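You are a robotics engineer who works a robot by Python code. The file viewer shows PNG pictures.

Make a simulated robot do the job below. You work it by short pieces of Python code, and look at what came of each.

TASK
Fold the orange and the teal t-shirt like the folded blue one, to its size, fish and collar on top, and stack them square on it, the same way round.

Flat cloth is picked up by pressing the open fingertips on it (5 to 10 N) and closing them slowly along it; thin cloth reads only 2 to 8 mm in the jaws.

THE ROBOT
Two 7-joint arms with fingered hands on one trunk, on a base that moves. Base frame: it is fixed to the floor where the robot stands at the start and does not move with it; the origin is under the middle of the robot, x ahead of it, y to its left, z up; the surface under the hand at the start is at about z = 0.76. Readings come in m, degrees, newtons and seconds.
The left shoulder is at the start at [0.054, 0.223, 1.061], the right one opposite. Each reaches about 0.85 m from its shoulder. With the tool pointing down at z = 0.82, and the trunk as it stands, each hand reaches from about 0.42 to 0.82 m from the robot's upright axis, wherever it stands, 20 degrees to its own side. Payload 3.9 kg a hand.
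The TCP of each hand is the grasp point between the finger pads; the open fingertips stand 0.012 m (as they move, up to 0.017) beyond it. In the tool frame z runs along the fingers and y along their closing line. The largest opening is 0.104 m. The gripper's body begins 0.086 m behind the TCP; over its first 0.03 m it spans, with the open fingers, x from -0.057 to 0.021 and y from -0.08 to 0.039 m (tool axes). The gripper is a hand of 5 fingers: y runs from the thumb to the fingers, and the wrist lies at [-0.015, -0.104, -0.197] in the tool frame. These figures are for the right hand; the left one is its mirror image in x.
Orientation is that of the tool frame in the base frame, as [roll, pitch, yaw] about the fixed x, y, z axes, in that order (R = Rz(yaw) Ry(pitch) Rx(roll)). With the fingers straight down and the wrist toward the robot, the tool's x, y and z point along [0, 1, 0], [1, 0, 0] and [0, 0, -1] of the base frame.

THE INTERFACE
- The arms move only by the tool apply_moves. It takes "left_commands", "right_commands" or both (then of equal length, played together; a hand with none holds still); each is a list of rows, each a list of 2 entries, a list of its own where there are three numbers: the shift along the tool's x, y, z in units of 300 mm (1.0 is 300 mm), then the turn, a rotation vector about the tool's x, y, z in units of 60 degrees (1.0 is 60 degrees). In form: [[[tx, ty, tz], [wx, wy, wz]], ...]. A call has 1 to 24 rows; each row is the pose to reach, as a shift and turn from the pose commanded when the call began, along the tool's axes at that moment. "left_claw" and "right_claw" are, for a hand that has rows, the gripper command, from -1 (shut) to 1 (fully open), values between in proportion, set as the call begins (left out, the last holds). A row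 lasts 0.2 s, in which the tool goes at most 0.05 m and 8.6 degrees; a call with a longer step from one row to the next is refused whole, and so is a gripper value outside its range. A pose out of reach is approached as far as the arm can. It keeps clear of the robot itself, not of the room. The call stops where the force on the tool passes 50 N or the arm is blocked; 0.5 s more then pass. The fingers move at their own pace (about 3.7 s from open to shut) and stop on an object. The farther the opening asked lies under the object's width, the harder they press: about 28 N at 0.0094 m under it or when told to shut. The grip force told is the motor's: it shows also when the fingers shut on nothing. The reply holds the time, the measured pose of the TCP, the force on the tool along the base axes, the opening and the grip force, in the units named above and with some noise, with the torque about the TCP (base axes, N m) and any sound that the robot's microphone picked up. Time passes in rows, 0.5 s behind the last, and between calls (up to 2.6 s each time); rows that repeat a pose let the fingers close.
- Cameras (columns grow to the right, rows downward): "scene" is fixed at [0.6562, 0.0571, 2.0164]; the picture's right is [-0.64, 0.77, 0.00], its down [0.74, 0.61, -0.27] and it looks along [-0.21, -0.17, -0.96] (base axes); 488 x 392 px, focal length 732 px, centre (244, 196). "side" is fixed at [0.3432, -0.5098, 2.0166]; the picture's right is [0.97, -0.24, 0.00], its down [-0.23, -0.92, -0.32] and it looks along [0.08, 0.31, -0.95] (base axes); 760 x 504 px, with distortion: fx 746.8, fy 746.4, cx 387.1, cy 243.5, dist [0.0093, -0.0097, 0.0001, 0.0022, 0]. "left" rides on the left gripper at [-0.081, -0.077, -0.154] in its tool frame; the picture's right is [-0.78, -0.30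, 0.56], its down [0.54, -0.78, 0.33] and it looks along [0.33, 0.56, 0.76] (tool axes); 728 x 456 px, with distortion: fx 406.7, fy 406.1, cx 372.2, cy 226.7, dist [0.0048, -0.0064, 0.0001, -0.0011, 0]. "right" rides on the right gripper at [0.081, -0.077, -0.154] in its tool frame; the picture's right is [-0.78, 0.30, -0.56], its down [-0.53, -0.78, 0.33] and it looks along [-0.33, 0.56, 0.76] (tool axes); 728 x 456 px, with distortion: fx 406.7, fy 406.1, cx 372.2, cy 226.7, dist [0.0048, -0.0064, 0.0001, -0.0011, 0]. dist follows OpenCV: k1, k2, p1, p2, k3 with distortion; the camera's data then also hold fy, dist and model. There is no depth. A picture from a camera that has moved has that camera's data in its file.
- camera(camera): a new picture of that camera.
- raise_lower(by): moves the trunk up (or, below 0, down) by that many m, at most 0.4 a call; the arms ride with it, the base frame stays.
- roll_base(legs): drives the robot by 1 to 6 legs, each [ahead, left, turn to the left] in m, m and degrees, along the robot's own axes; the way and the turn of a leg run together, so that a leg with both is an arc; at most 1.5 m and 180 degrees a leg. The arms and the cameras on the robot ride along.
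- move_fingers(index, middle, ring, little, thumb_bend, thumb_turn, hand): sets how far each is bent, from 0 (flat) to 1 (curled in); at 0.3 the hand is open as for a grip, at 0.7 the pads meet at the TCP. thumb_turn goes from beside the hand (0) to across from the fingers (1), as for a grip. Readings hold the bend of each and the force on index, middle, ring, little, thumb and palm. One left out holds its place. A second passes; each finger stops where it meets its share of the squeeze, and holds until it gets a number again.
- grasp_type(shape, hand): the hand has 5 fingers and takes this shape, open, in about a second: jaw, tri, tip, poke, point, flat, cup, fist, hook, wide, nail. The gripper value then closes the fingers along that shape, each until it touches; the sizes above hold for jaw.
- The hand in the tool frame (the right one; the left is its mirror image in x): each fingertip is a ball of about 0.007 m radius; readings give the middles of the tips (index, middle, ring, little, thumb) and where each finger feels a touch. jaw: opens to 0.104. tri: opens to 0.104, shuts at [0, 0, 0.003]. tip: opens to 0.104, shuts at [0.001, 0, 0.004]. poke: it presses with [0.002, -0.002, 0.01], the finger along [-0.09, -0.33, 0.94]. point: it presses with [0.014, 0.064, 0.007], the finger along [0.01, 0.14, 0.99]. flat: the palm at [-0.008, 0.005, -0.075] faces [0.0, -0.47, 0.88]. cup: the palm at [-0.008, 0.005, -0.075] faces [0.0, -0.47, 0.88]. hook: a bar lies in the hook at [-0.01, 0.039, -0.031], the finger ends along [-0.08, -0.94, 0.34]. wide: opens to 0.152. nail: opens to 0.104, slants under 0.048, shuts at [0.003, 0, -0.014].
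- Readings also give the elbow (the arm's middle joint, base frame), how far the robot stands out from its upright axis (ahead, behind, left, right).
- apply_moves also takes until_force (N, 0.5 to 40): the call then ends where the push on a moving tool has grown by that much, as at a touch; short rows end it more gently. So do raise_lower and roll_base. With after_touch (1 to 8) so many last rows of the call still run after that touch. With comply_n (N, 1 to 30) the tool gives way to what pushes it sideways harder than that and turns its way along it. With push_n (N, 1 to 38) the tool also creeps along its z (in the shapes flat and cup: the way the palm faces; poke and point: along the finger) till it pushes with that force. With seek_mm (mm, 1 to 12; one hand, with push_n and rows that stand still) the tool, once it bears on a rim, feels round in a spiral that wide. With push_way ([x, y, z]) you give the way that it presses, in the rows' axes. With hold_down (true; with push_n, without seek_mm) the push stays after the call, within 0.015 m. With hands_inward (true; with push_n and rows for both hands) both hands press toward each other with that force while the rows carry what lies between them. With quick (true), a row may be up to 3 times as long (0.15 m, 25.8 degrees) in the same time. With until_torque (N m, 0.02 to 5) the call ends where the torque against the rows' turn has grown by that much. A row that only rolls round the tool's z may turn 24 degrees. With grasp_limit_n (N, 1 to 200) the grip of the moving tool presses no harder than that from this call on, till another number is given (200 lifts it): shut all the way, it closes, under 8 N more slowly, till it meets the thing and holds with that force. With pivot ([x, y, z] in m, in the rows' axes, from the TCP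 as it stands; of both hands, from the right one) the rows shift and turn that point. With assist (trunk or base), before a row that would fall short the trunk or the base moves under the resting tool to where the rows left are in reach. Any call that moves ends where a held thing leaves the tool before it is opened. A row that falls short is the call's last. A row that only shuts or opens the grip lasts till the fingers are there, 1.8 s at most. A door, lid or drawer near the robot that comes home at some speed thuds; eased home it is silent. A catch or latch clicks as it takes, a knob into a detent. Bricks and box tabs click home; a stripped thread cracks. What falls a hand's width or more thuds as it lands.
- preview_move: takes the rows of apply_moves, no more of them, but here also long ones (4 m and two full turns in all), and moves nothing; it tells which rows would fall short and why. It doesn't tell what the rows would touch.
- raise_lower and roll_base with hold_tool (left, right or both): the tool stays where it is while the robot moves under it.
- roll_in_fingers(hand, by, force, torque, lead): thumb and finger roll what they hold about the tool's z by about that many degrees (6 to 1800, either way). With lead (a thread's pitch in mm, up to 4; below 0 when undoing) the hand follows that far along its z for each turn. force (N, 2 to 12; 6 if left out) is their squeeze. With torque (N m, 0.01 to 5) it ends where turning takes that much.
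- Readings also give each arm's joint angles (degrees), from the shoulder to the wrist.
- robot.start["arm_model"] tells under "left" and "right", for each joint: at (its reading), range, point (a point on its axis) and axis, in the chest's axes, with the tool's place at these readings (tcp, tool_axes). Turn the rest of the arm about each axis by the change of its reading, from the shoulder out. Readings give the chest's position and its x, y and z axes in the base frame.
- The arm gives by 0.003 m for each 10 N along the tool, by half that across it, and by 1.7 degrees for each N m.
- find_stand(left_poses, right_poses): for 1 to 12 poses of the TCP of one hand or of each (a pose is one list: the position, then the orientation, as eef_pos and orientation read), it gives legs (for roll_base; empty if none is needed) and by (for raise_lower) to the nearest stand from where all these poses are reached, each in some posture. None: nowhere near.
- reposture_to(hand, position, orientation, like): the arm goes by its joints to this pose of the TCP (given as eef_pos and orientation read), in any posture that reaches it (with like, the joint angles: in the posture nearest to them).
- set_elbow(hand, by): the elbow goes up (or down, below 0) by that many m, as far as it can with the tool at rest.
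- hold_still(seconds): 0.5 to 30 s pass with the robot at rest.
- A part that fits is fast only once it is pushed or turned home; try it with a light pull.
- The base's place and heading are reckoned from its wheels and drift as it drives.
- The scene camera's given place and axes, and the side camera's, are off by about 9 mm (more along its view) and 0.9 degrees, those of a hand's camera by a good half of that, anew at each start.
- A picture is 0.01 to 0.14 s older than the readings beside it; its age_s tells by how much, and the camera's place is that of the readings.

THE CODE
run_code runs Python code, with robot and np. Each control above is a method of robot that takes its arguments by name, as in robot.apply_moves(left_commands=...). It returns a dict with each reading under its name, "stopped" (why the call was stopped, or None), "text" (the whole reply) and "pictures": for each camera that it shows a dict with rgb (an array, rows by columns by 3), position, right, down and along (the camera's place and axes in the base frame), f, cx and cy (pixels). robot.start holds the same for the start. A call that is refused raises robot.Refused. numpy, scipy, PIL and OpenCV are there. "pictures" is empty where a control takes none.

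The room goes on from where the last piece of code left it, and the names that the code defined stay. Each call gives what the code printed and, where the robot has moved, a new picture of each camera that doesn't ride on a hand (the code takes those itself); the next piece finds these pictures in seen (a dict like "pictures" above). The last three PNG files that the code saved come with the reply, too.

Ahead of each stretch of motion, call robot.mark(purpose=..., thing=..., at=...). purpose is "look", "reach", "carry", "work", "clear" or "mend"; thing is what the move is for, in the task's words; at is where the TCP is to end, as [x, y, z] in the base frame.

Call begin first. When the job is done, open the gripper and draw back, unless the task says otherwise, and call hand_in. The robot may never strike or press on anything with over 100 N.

Request:
begin()

```text
The code runs in /workdir/runs/start0.
time_s: 0.0
left_eef_pos: [0.5802, 0.0999, 1.0314]
left_orientation: [180.0, -0.1, 90.0]
left_ft_force: [0.0, 0.0, 0.0]
left_wrist_torque: [0.0, 0.0, 0.0]
left_gripper_width: 0.1036
left_finger_force: 0.1
left_shape: jaw
left_bend: [0.3, 0.3, 0.3, 0.3, 0.3, 0.97]
left_finger forces: [0.0, 0.0, 0.0, 0.0, 0.0, 0.1]
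left_fingertips: [[-0.006, 0.0586, 0.0023], [0.0111, 0.0584, 0.004], [0.0273, 0.0604, -0.0007], [0.0433, 0.0571, -0.0186], [-0.0001, -0.059, 0.0015]]
left_joint angles: [104.9, 27.9, -67.6, 92.3, 63.1, -97.0, 57.3]
left_elbow: [0.35, 0.36, 1.101]
right_eef_pos: [0.3947, -0.3013, 0.9817]
right_orientation: [-179.9, -0.1, 90.0]
right_ft_force: [0.0, 0.0, 0.0]
right_wrist_torque: [0.0, 0.0, 0.0]
right_gripper_width: 0.1036
right_finger_force: 0.1
right_shape: jaw
right_bend: [0.3, 0.3, 0.3, 0.3, 0.3, 0.97]
right_finger forces: [0.0, 0.0, 0.0, 0.0, 0.0, 0.1]
right_fingertips: [[0.0052, 0.0579, 0.0038], [-0.0107, 0.0594, 0.0042], [-0.0277, 0.0583, 0.0003], [-0.0425, 0.0565, -0.0194], [-0.0002, -0.0584, 0.0022]]
right_joint angles: [14.2, 120.3, 8.5, 134.9, 91.2, -53.7, 55.3]
right_elbow: [0.058, -0.505, 1.23]
trunk travel left (down, up): [-0.184, 0.207]
robot x, y, heading: [0.003, 0.0051, -0.2]
stands out: [0.66, 0.42, 0.44, 0.59]
chest position: [0.0158, -0.0011, 1.0667]
chest axes: [[0.988, 0.0002, -0.1542], [0.0, 1.0, 0.001], [0.1542, -0.001, 0.988]]
at 0 s; pictures: scene, side
```

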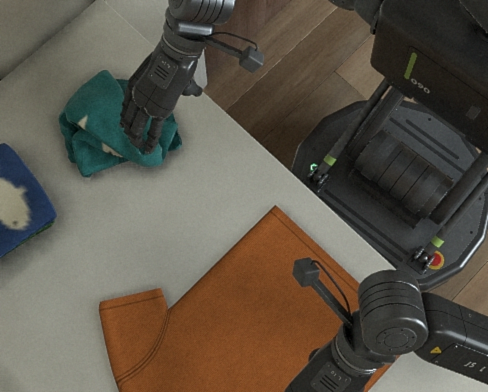

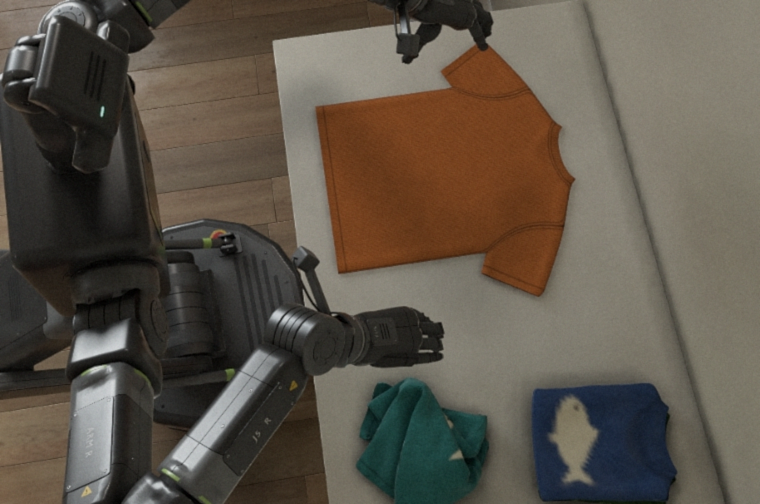

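```python
import numpy as np, cv2, json
from PIL import Image
print(robot.start.keys())
for k,v in robot.start['pictures'].items():
    print(k,{kk:(vv if kk!='rgb' else vv.shape) for kk,vv in v.items()})
print(robot.start['arm_model'])
P={}
for c in ['left','right','side','scene']:
    r=robot.camera(camera=c)
    P[c]=r['pictures'][c]
    print(c,{kk:(vv if kk!='rgb' else vv.shape) for kk,vv in P[c].items()})
Image.fromarray(P['left']['rgb']).save('left.png')
Image.fromarray(P['right']['rgb']).save('right.png')
Image.fromarray(P['side']['rgb']).resize((1520,1008),Image.LANCZOS).save('side.png')
import inspect
print([m for m in dir(robot) if not m.startswith('_')])
```

```text
dict_keys(['stopped', 'text', 'time_s', 'left_eef_pos', 'left_orientation', 'left_ft_force', 'left_wrist_torque', 'left_gripper_width', 'left_finger_force', 'left_shape', 'left_bend', 'left_finger forces', 'left_fingertips', 'left_joint angles', 'left_elbow', 'right_eef_pos', 'right_orientation', 'right_ft_force', 'right_wrist_torque', 'right_gripper_width', 'right_finger_force', 'right_shape', 'right_bend', 'right_finger forces', 'right_fingertips', 'right_joint angles', 'right_elbow', 'trunk travel left (down, up)', 'robot x, y, heading', 'stands out', 'chest position', 'chest axes', 'pictures', 'arm_model'])
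scene {'position': array([0.6562, 0.0571, 2.0164]), 'right': array([-0.6361,  0.7716,  0.    ]), 'down': array([ 0.743 ,  0.6124, -0.2701]), 'along': array([-0.2084, -0.1718, -0.9628]), 'f': 731.5, 'cx': 244.0, 'cy': 196.0, 'age_s': 0.034, 'rgb': (392, 488, 3)}
right {'position': array([ 0.3176, -0.2195,  1.1361]), 'right': array([ 0.2975, -0.7768,  0.5551]), 'down': array([-0.7782, -0.5341, -0.3305]), 'along': array([ 0.5531, -0.3336, -0.7634]), 'f': 406.7, 'cx': 372.2, 'cy': 226.7, 'fy': 406.1, 'dist': array([ 0.0048, -0.0064,  0.0001, -0.0011,  0.    ]), 'model': 'radial', 'age_s': 0.043, 'rgb': (456, 728, 3)}
left {'position': array([0.5033, 0.0187, 1.1852]), 'right': array([-0.2976, -0.7752, -0.5572]), 'down': array([-0.7767,  0.536 , -0.3309]), 'along': array([ 0.5551,  0.3343, -0.7616]), 'f': 406.7, 'cx': 372.2, 'cy': 226.7, 'fy': 406.1, 'dist': array([ 0.0048, -0.0064,  0.0001, -0.0011,  0.    ]), 'model': 'radial', 'age_s': 0.053, 'rgb': (456, 728, 3)}
side {'position': array([ 0.3432, -0.5098,  2.0166]), 'right': array([ 0.9695, -0.2449,  0.    ]), 'down': array([-0.2321, -0.9189, -0.3189]), 'along': array([ 0.0781,  0.3091, -0.9478]), 'f': 746.8, 'cx': 387.1, 'cy': 243.5, 'fy': 746.4, 'dist': array([ 0.0093, -0.0097,  0.0001,  0.0022,  0.    ]), 'model': 'radial', 'age_s': 0.026, 'rgb': (504, 760, 3)}
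{'left': {'at': [104.92, 27.9, -67.63, 92.35, 63.09, -97.04, 57.32], 'range': [[-66.0, 170.0], [-23.0, 147.0], [-147.0, 147.0], [2.0, 144.0], [-164.0, 164.0], [-115.0, 115.0], [-172.0, 172.0]], 'point': [[0.0385, 0.1546, 0.0003], [0.0385, 0.2241, 0.0002], [0.1224, 0.2701, 0.0227], [0.3246, 0.3611, 0.0846], [0.3694, 0.2889, 0.1351], [0.4279, 0.1172, 0.2319], [0.4674, 0.1171, 0.1936]], 'axis': [[-0.0002, -1.0, 0.001], [-0.2587, 0.001, 0.9659], [-0.8537, -0.468, -0.2282], [0.4112, -0.3372, -0.8469], [-0.2842, 0.8353, -0.4706], [-0.5863, -0.5398, -0.6041], [-0.7181, 0.0011, 0.6959]], 'slides': [False, False, False, False, False, False, False], 'tcp': [0.5616, 0.1019, 0.0532], 'tool_axes': [[0.0009, 1.0, -0.0006], [0.988, -0.0008, 0.1547], [0.1547, -0.0008, -0.988]]}, 'right': {'at': [14.24, 120.25, 8.52, 134.91, 91.18, -53.71, 55.32], 'range': [[-66.0, 170.0], [-23.0, 147.0], [-147.0, 147.0], [2.0, 144.0], [-164.0, 164.0], [-115.0, 115.0], [-172.0, 172.0]], 'point': [[0.0385, -0.1525, 0.0006], [0.0385, -0.222, 0.0007], [0.0262, -0.3069, 0.0487], [0.0162, -0.5033, 0.1683], [0.0995, -0.4504, 0.1722], [0.2525, -0.3141, 0.1549], [0.292, -0.3142, 0.1165]], 'axis': [[-0.0002, -1.0, 0.001], [-0.969, -0.0001, -0.2472], [-0.1247, -0.8633, 0.489], [-0.3547, 0.4991, 0.7906], [0.7443, 0.6625, -0.0843], [0.5731, -0.5687, 0.5901], [0.717, -0.0008, -0.6971]], 'slides': [False, False, False, False, False, False, False], 'tcp': [0.386, -0.2993, -0.0241], 'tool_axes': [[0.0004, 1.0, -0.0008], [0.9882, -0.0002, 0.1531], [0.1531, -0.0009, -0.9882]]}}
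left {'position': array([0.5033, 0.0187, 1.1852]), 'right': array([-0.2976, -0.7752, -0.5572]), 'down': array([-0.7767,  0.536 , -0.3309]), 'along': array([ 0.5551,  0.3343, -0.7616]), 'f': 406.7, 'cx': 372.2, 'cy': 226.7, 'fy': 406.1, 'dist': array([ 0.0048, -0.0064,  0.0001, -0.0011,  0.    ]), 'model': 'radial', 'age_s': 0.053, 'rgb': (456, 728, 3)}
right {'position': array([ 0.3176, -0.2195,  1.1361]), 'right': array([ 0.2975, -0.7768,  0.5551]), 'down': array([-0.7782, -0.5341, -0.3305]), 'along': array([ 0.5531, -0.3336, -0.7634]), 'f': 406.7, 'cx': 372.2, 'cy': 226.7, 'fy': 406.1, 'dist': array([ 0.0048, -0.0064,  0.0001, -0.0011,  0.    ]), 'model': 'radial', 'age_s': 0.043, 'rgb': (456, 728, 3)}
side {'position': array([ 0.3432, -0.5098,  2.0166]), 'right': array([ 0.9695, -0.2449,  0.    ]), 'down': array([-0.2321, -0.9189, -0.3189]), 'along': array([ 0.0781,  0.3091, -0.9478]), 'f': 746.8, 'cx': 387.1, 'cy': 243.5, 'fy': 746.4, 'dist': array([ 0.0093, -0.0097,  0.0001,  0.0022,  0.    ]), 'model': 'radial', 'age_s': 0.026, 'rgb': (504, 760, 3)}
scene {'position': array([0.6562, 0.0571, 2.0164]), 'right': array([-0.6361,  0.7716,  0.    ]), 'down': array([ 0.743 ,  0.6124, -0.2701]), 'along': array([-0.2084, -0.1718, -0.9628]), 'f': 731.5, 'cx': 244.0, 'cy': 196.0, 'age_s': 0.034, 'rgb': (392, 488, 3)}
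['Refused', 'start']
at 0 s; pictures: left.png, right.png, side.png
```

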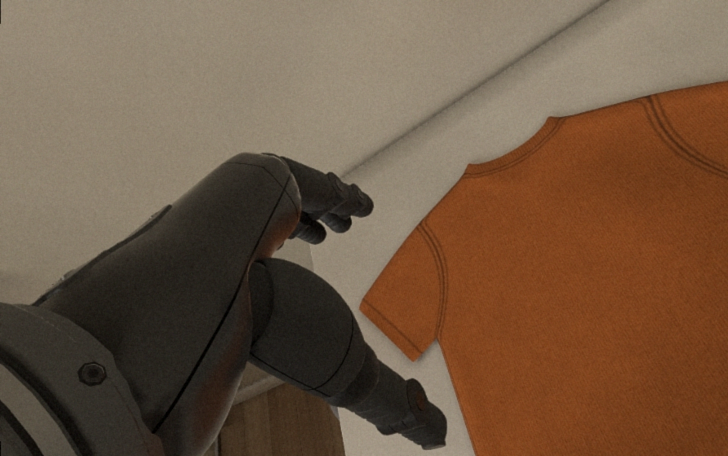

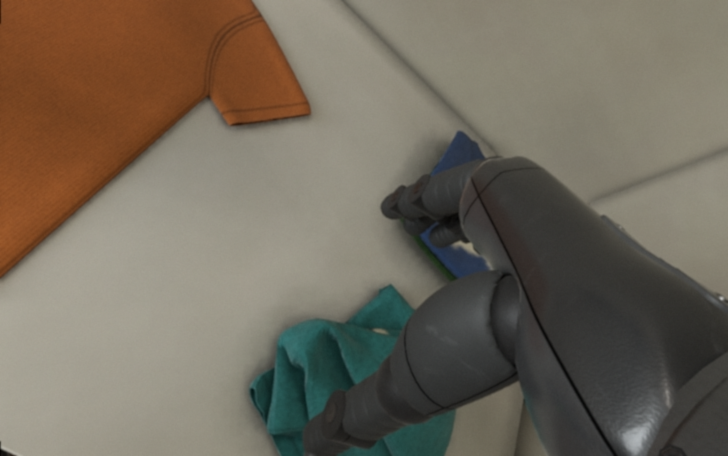

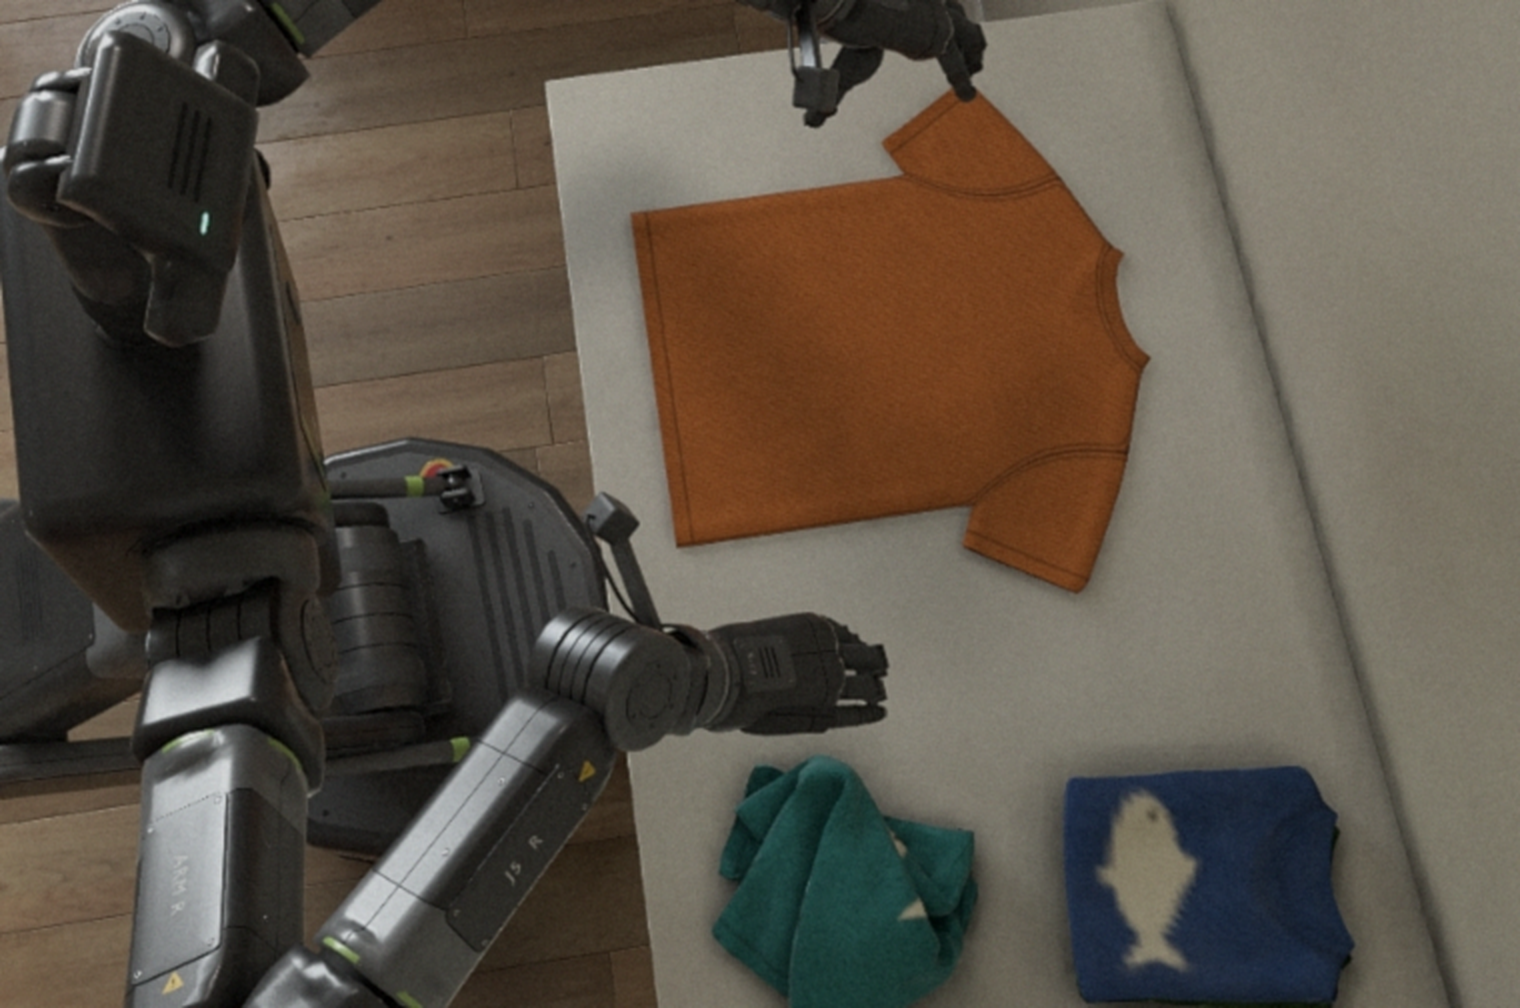

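```python
from scipy.spatial.transform import Rotation as Rot
def proj(cam,pts):
    pts=np.asarray(pts,float).reshape(-1,3)
    d=pts-np.array(cam['position'])
    X=d@np.array(cam['right']);Y=d@np.array(cam['down']);Z=d@np.array(cam['along'])
    x=X/Z;y=Y/Z
    if 'dist' in cam:
        k1,k2,p1,p2,k3=cam['dist'];r2=x*x+y*y
        r2=np.minimum(r2,3)
        rad=1+k1*r2+k2*r2*r2+k3*r2**3
        xd=x*rad+2*p1*x*y+p2*(r2+2*x*x);yd=y*rad+p1*(r2+2*y*y)+2*p2*x*y
        x,y=xd,yd
    u=cam['f']*x+cam['cx'];v=cam.get('fy',cam['f'])*y+cam['cy']
    u=np.where(Z>0.01,u,-1e4);v=np.where(Z>0.01,v,-1e4)
    return np.stack([u,v],1)
def ray(cam,uv):
    K=np.array([[cam['f'],0,cam['cx']],[0,cam.get('fy',cam['f']),cam['cy']],[0,0,1]])
    D=np.array(cam.get('dist',np.zeros(5)),float)
    p=cv2.undistortPoints(np.array(uv,float).reshape(-1,1,2),K,D).reshape(-1,2)
    d=p[:,:1]*np.array(cam['right'])+p[:,1:]*np.array(cam['down'])+np.array(cam['along'])
    return d/np.linalg.norm(d,axis=1,keepdims=True)
def unp(cam,uv,z=0.76):
    d=ray(cam,uv);o=np.array(cam['position'])
    t=(z-o[2])/d[:,2]
    return o+d*t[:,None]
def tri(obs):
    A=np.zeros((3,3));b=np.zeros(3)
    for cam,uv in obs:
        d=ray(cam,[uv])[0];M=np.eye(3)-np.outer(d,d);A+=M;b+=M@np.array(cam['position'])
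    p=np.linalg.solve(A,b)
    return p,[np.round(proj(c,p)[0]-uv,1) for c,uv in obs]
def ortho(cam,z=0.76,xr=(0.2,1.0),yr=(-0.75,0.4),res=0.001,grid=True,gain=1.0):
    # image: up=+x, left=+y
    xs=np.arange(xr[1],xr[0],-res);ys=np.arange(yr[1],yr[0],-res)
    Y,X=np.meshgrid(ys,xs)
    uv=proj(cam,np.stack([X.ravel(),Y.ravel(),np.full(X.size,z)],1)).astype(np.float32)
    im=cv2.remap(cam['rgb'],uv[:,0].reshape(X.shape),uv[:,1].reshape(X.shape),cv2.INTER_CUBIC)
    if gain!=1: im=np.clip(im.astype(float)*gain,0,255).astype(np.uint8)
    if grid:
        ov=im.copy()
        st=0.05
        for x in np.arange(np.ceil(xr[0]/st-1e-6)*st,xr[1]+1e-6,st):
            r=int(round((xr[1]-x)/res));cv2.line(ov,(0,r),(im.shape[1],r),(255,255,255),1)
        for y in np.arange(np.ceil(yr[0]/st-1e-6)*st,yr[1]+1e-6,st):
            c=int(round((yr[1]-y)/res));cv2.line(ov,(c,0),(c,im.shape[0]),(255,255,255),1)
        im=cv2.addWeighted(im,0.8,ov,0.2,0)
        for x in np.arange(np.ceil(xr[0]/st-1e-6)*st,xr[1]+1e-6,st):
            r=int(round((xr[1]-x)/res));cv2.putText(im,'%.2f'%x,(2,r-2),0,0.4,(255,255,0),1)
        for y in np.arange(np.ceil(yr[0]/st-1e-6)*st,yr[1]+1e-6,st):
            c=int(round((yr[1]-y)/res));cv2.putText(im,'%.2f'%y,(c+2,12),0,0.38,(255,255,0),1)
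    return im
def save(im,n): Image.fromarray(im).save(n)
save(ortho(P['side'],gain=1.3),'o_side.png')
save(ortho(P['scene'],gain=1.3),'o_scene.png')
a=ortho(P['right'],gain=1.3);b=ortho(P['left'],gain=1.3)
m=(a.sum(2)>160)
save(np.vstack([a,b]),'o_hand.png')
```

```text
at 0 s; pictures: o_side.png, o_scene.png, o_hand.png
```

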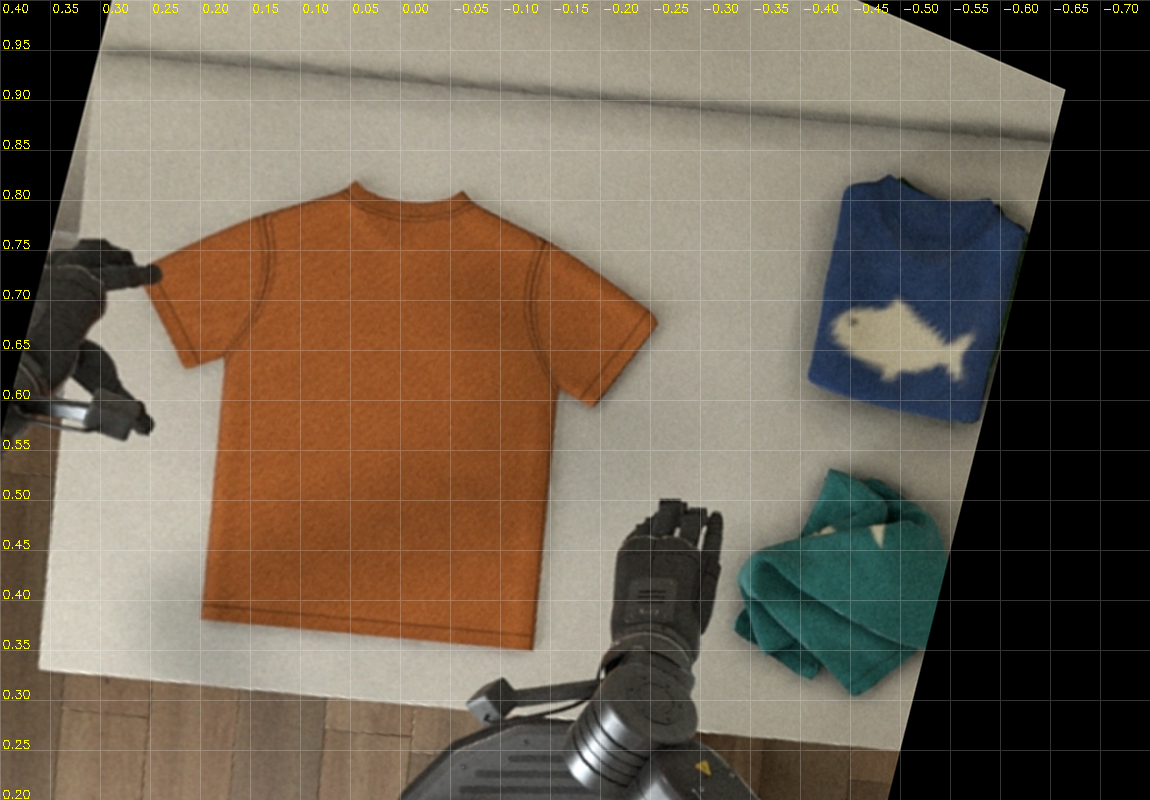

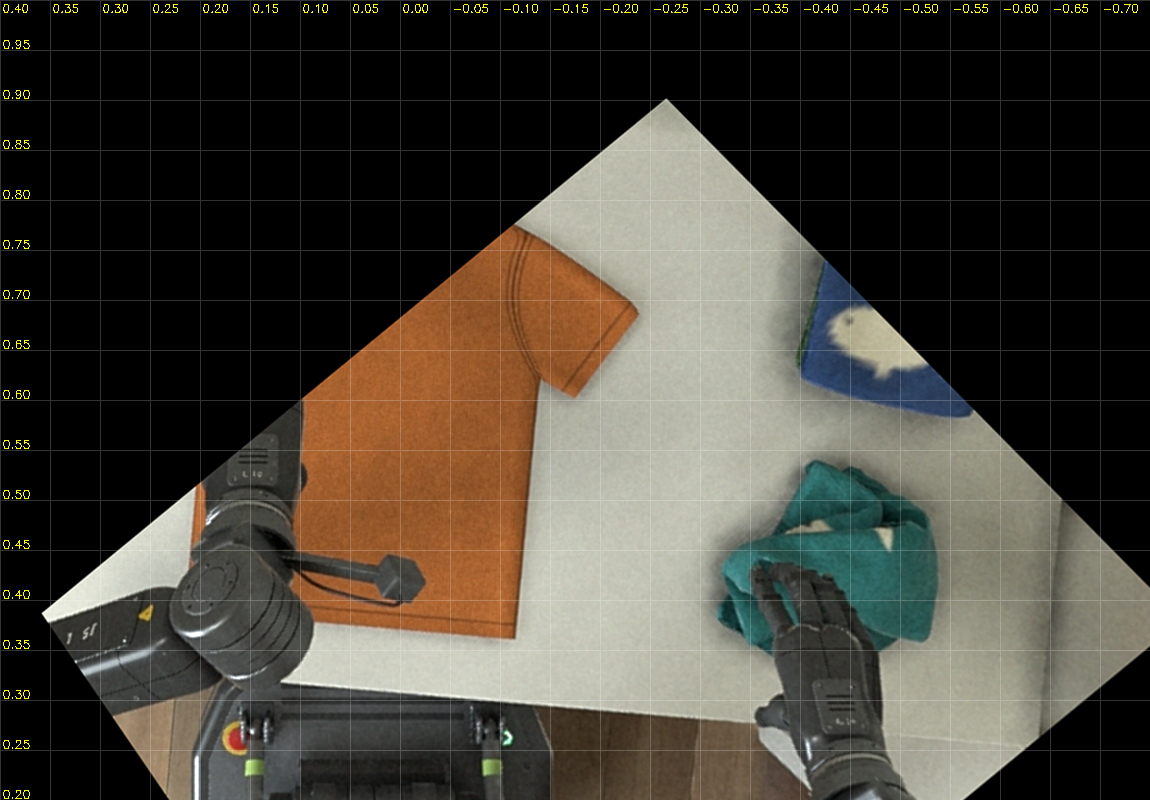

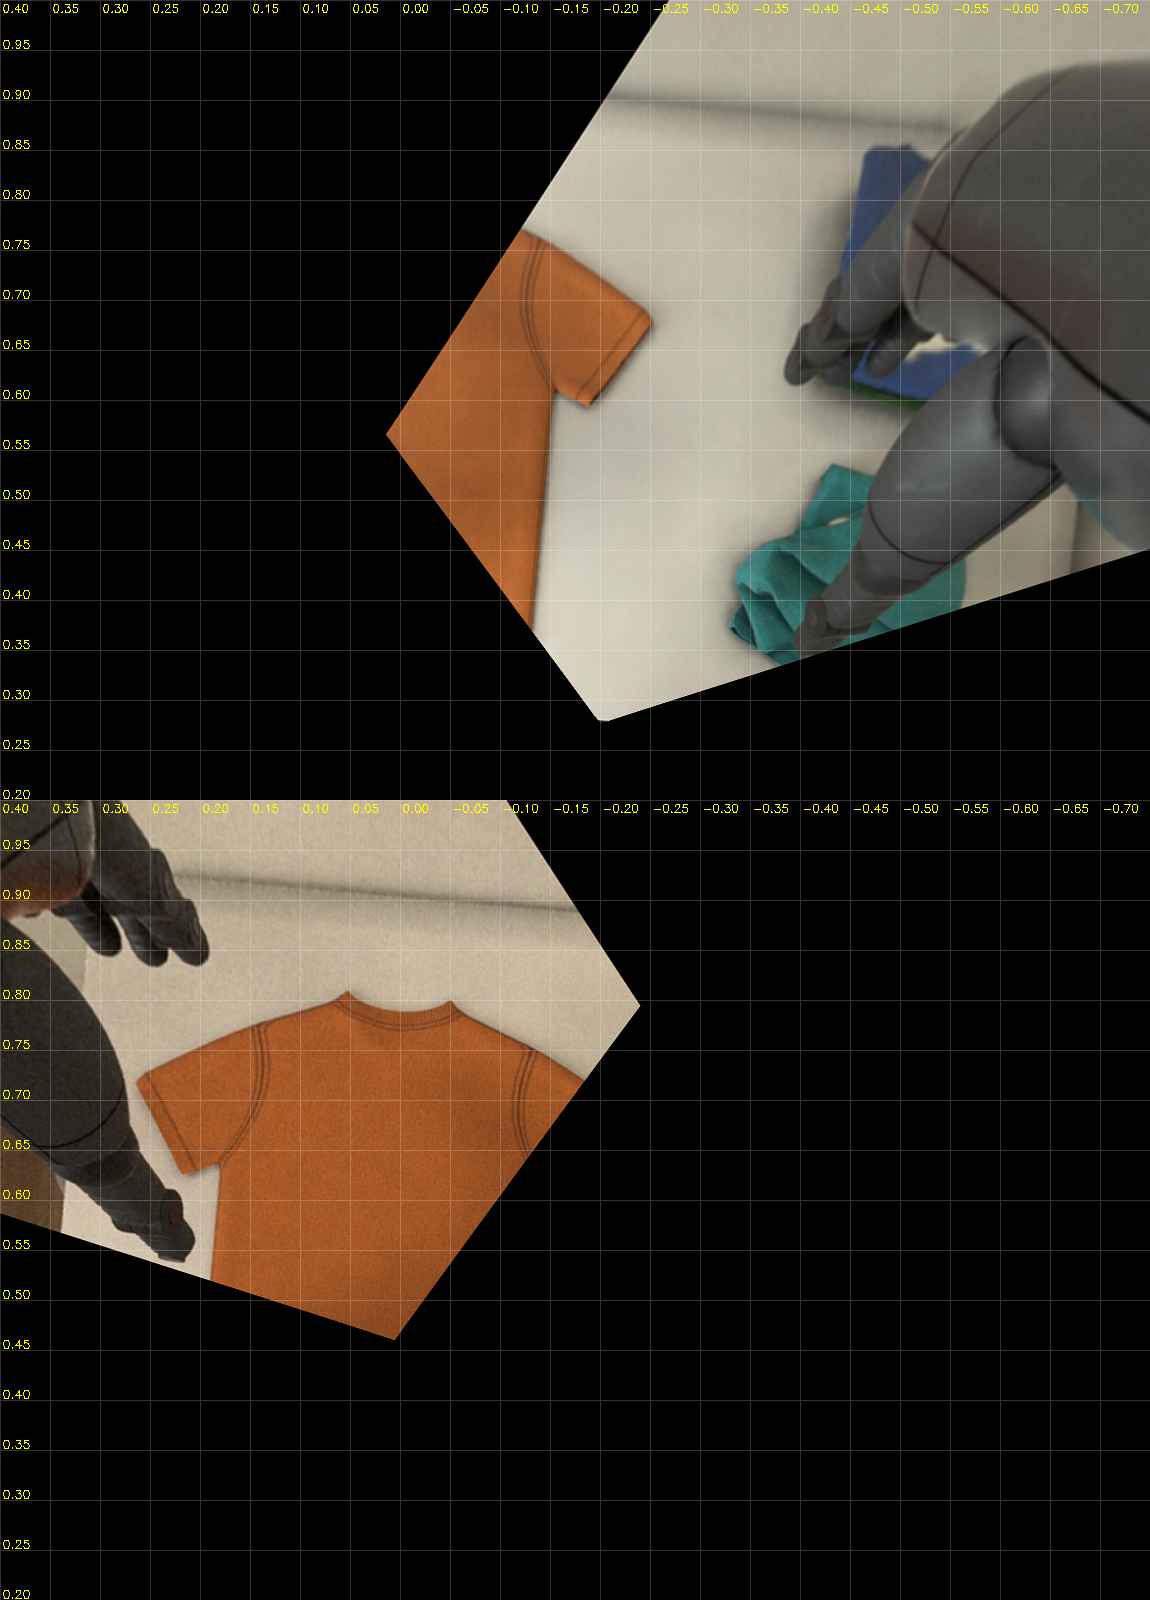

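```python
import time
def avg(c,n=6):
    ims=[robot.camera(camera=c)['pictures'][c] for _ in range(n)]
    d=dict(ims[-1]);d['rgb']=np.mean([i['rgb'] for i in ims],0).round().astype(np.uint8);return d
for c in P: P[c]=avg(c)
def crop(cam,x0,y0,x1,y1,s=4,gain=1.3,tick=20):
    im=cv2.resize(cam['rgb'][y0:y1,x0:x1],None,fx=s,fy=s,interpolation=cv2.INTER_CUBIC)
    im=np.clip(im*float(gain),0,255).astype(np.uint8)
    for x in range((x0//tick+1)*tick,x1,tick):
        c=int((x-x0+0.5)*s);cv2.line(im,(c,0),(c,6),(255,255,0),1);cv2.putText(im,str(x),(c-10,18),0,0.35,(255,255,0),1)
    for y in range((y0//tick+1)*tick,y1,tick):
        r=int((y-y0+0.5)*s);cv2.line(im,(0,r),(6,r),(255,255,0),1);cv2.putText(im,str(y),(8,r+4),0,0.35,(255,255,0),1)
    return im
save(crop(P['scene'],0,0,300,280,4,1.4),'a.png')
save(crop(P['side'],340,360,720,504,4,1.7),'b.png')
save(crop(P['right'],230,100,630,456,3,1.5),'c.png')
```

```text
at 0 s; pictures: a.png, b.png, c.png
```

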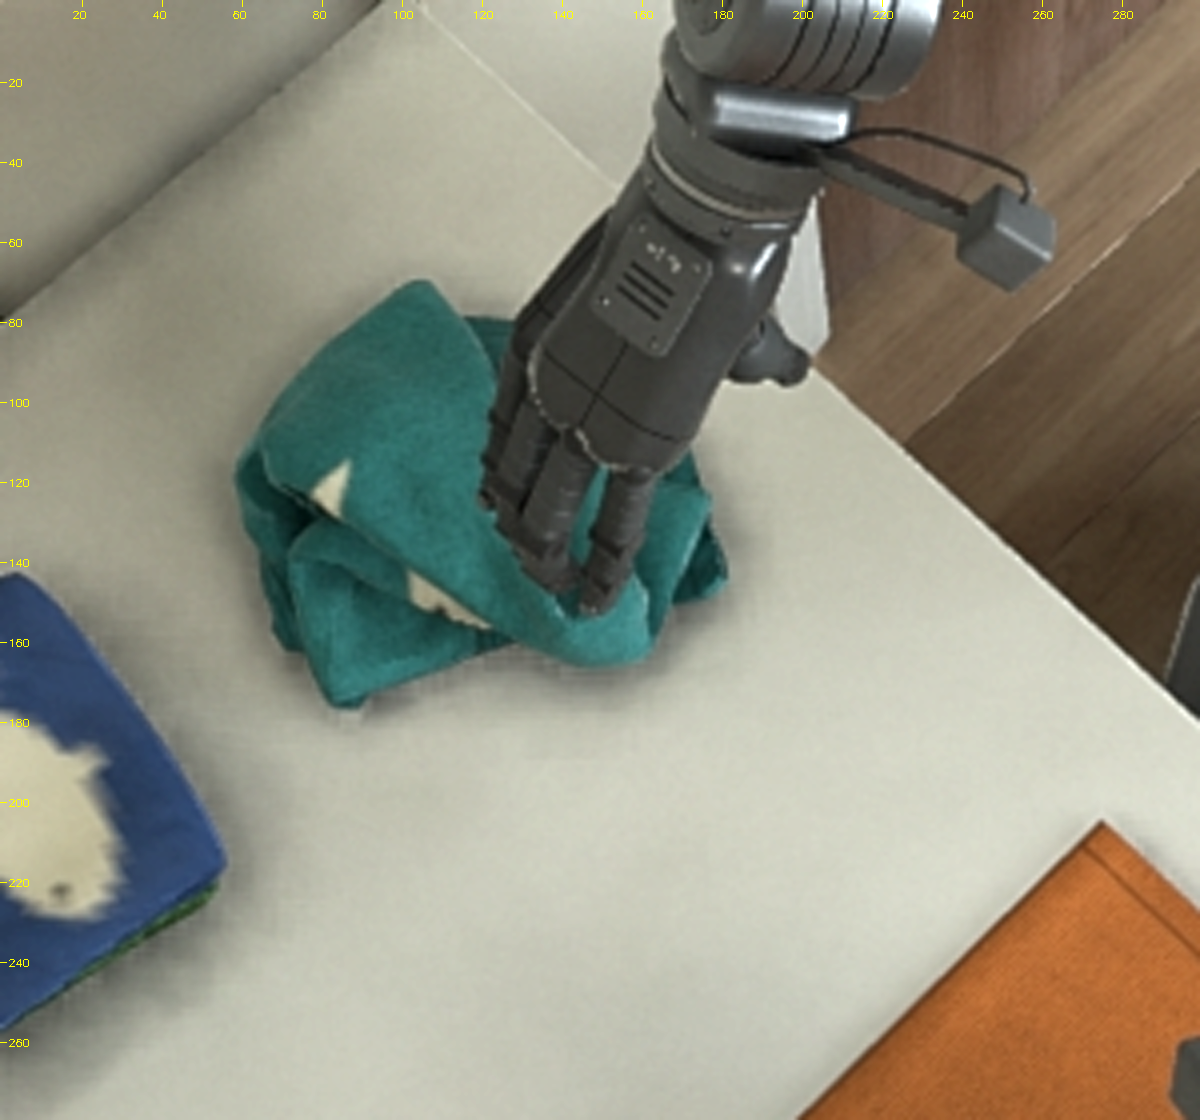

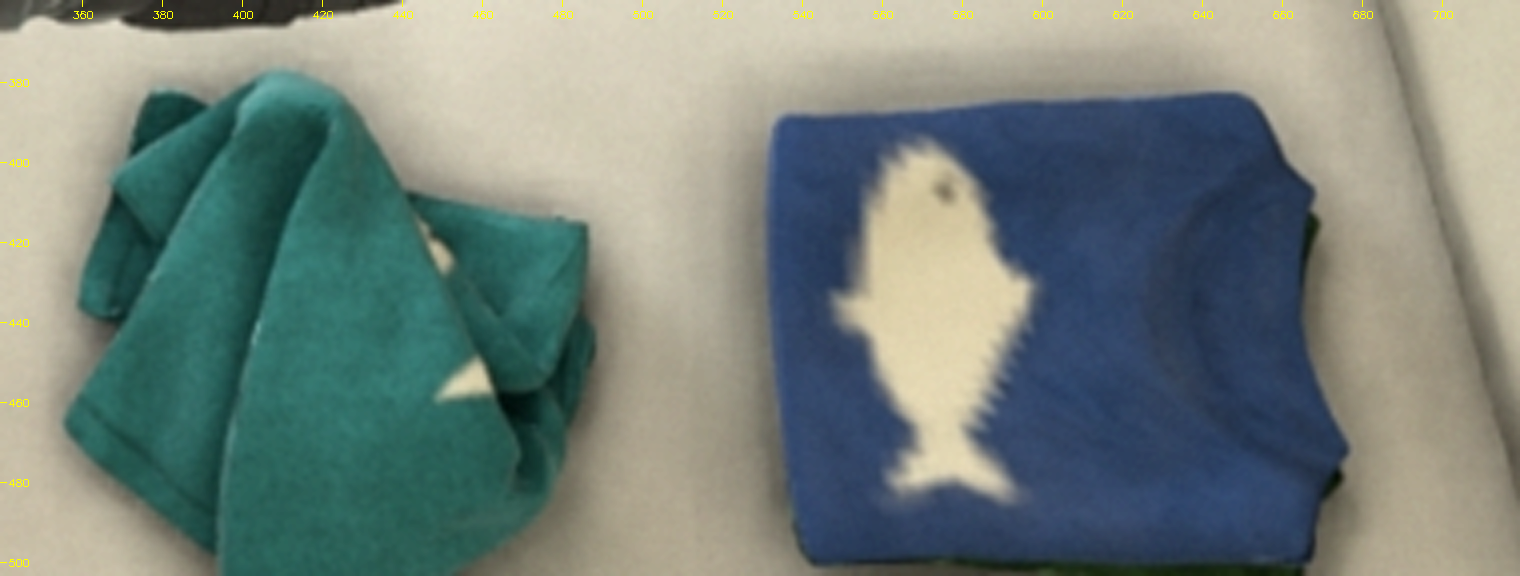

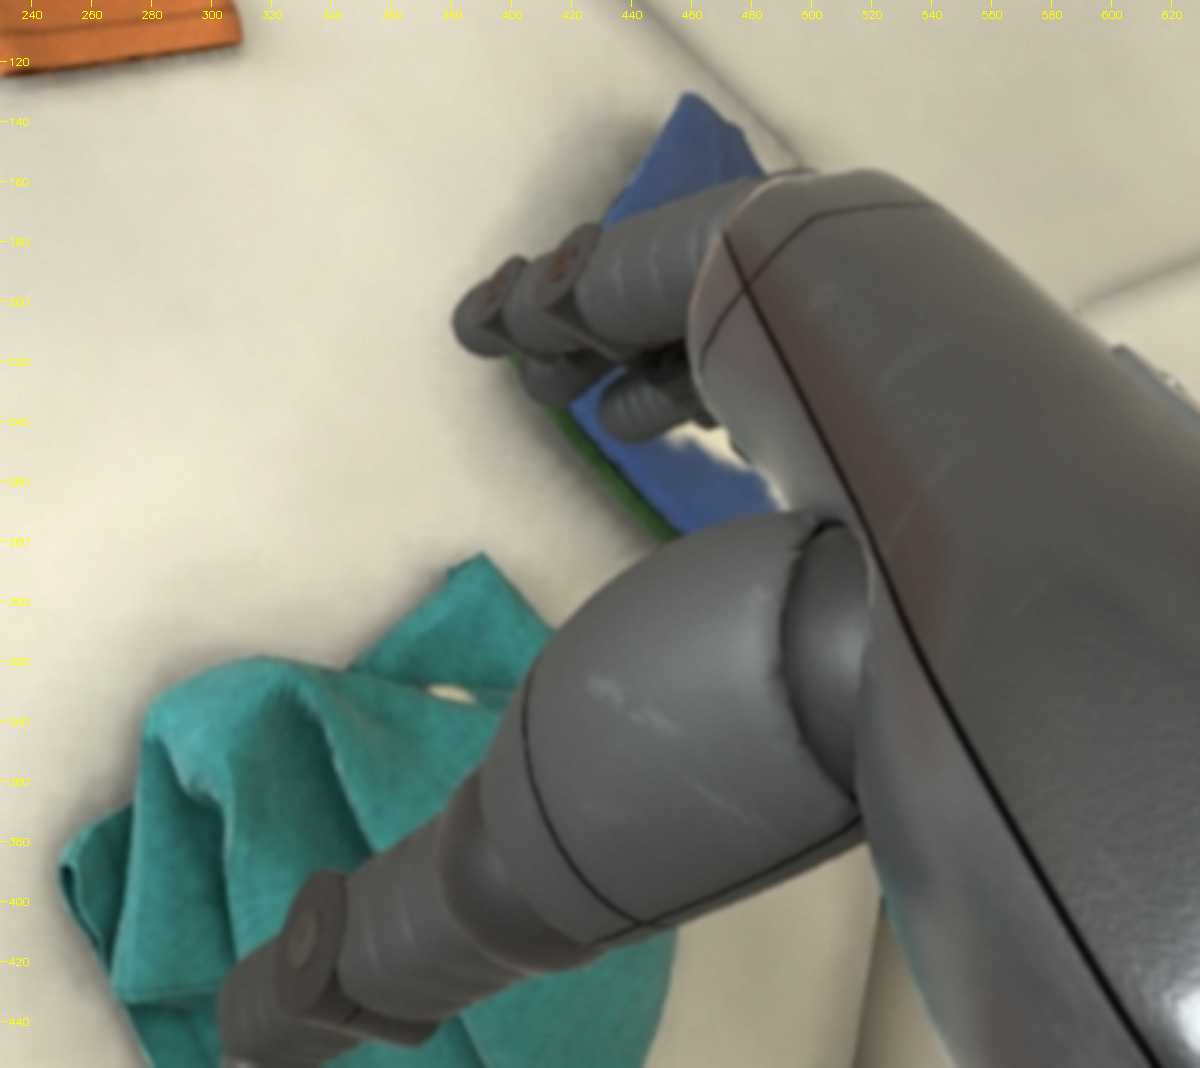

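```python
save(crop(P['side'],260,0,600,310,4,1.5),'a.png')
save(crop(P['scene'],80,190,400,392,4,1.3),'b.png')
a=crop(P['left'],330,60,728,456,3,1.5)
b=crop(P['right'],0,0,398,300,3,1.3)
save(np.vstack([a,b]),'c.png')
```

```text
at 0 s; pictures: a.png, b.png
```

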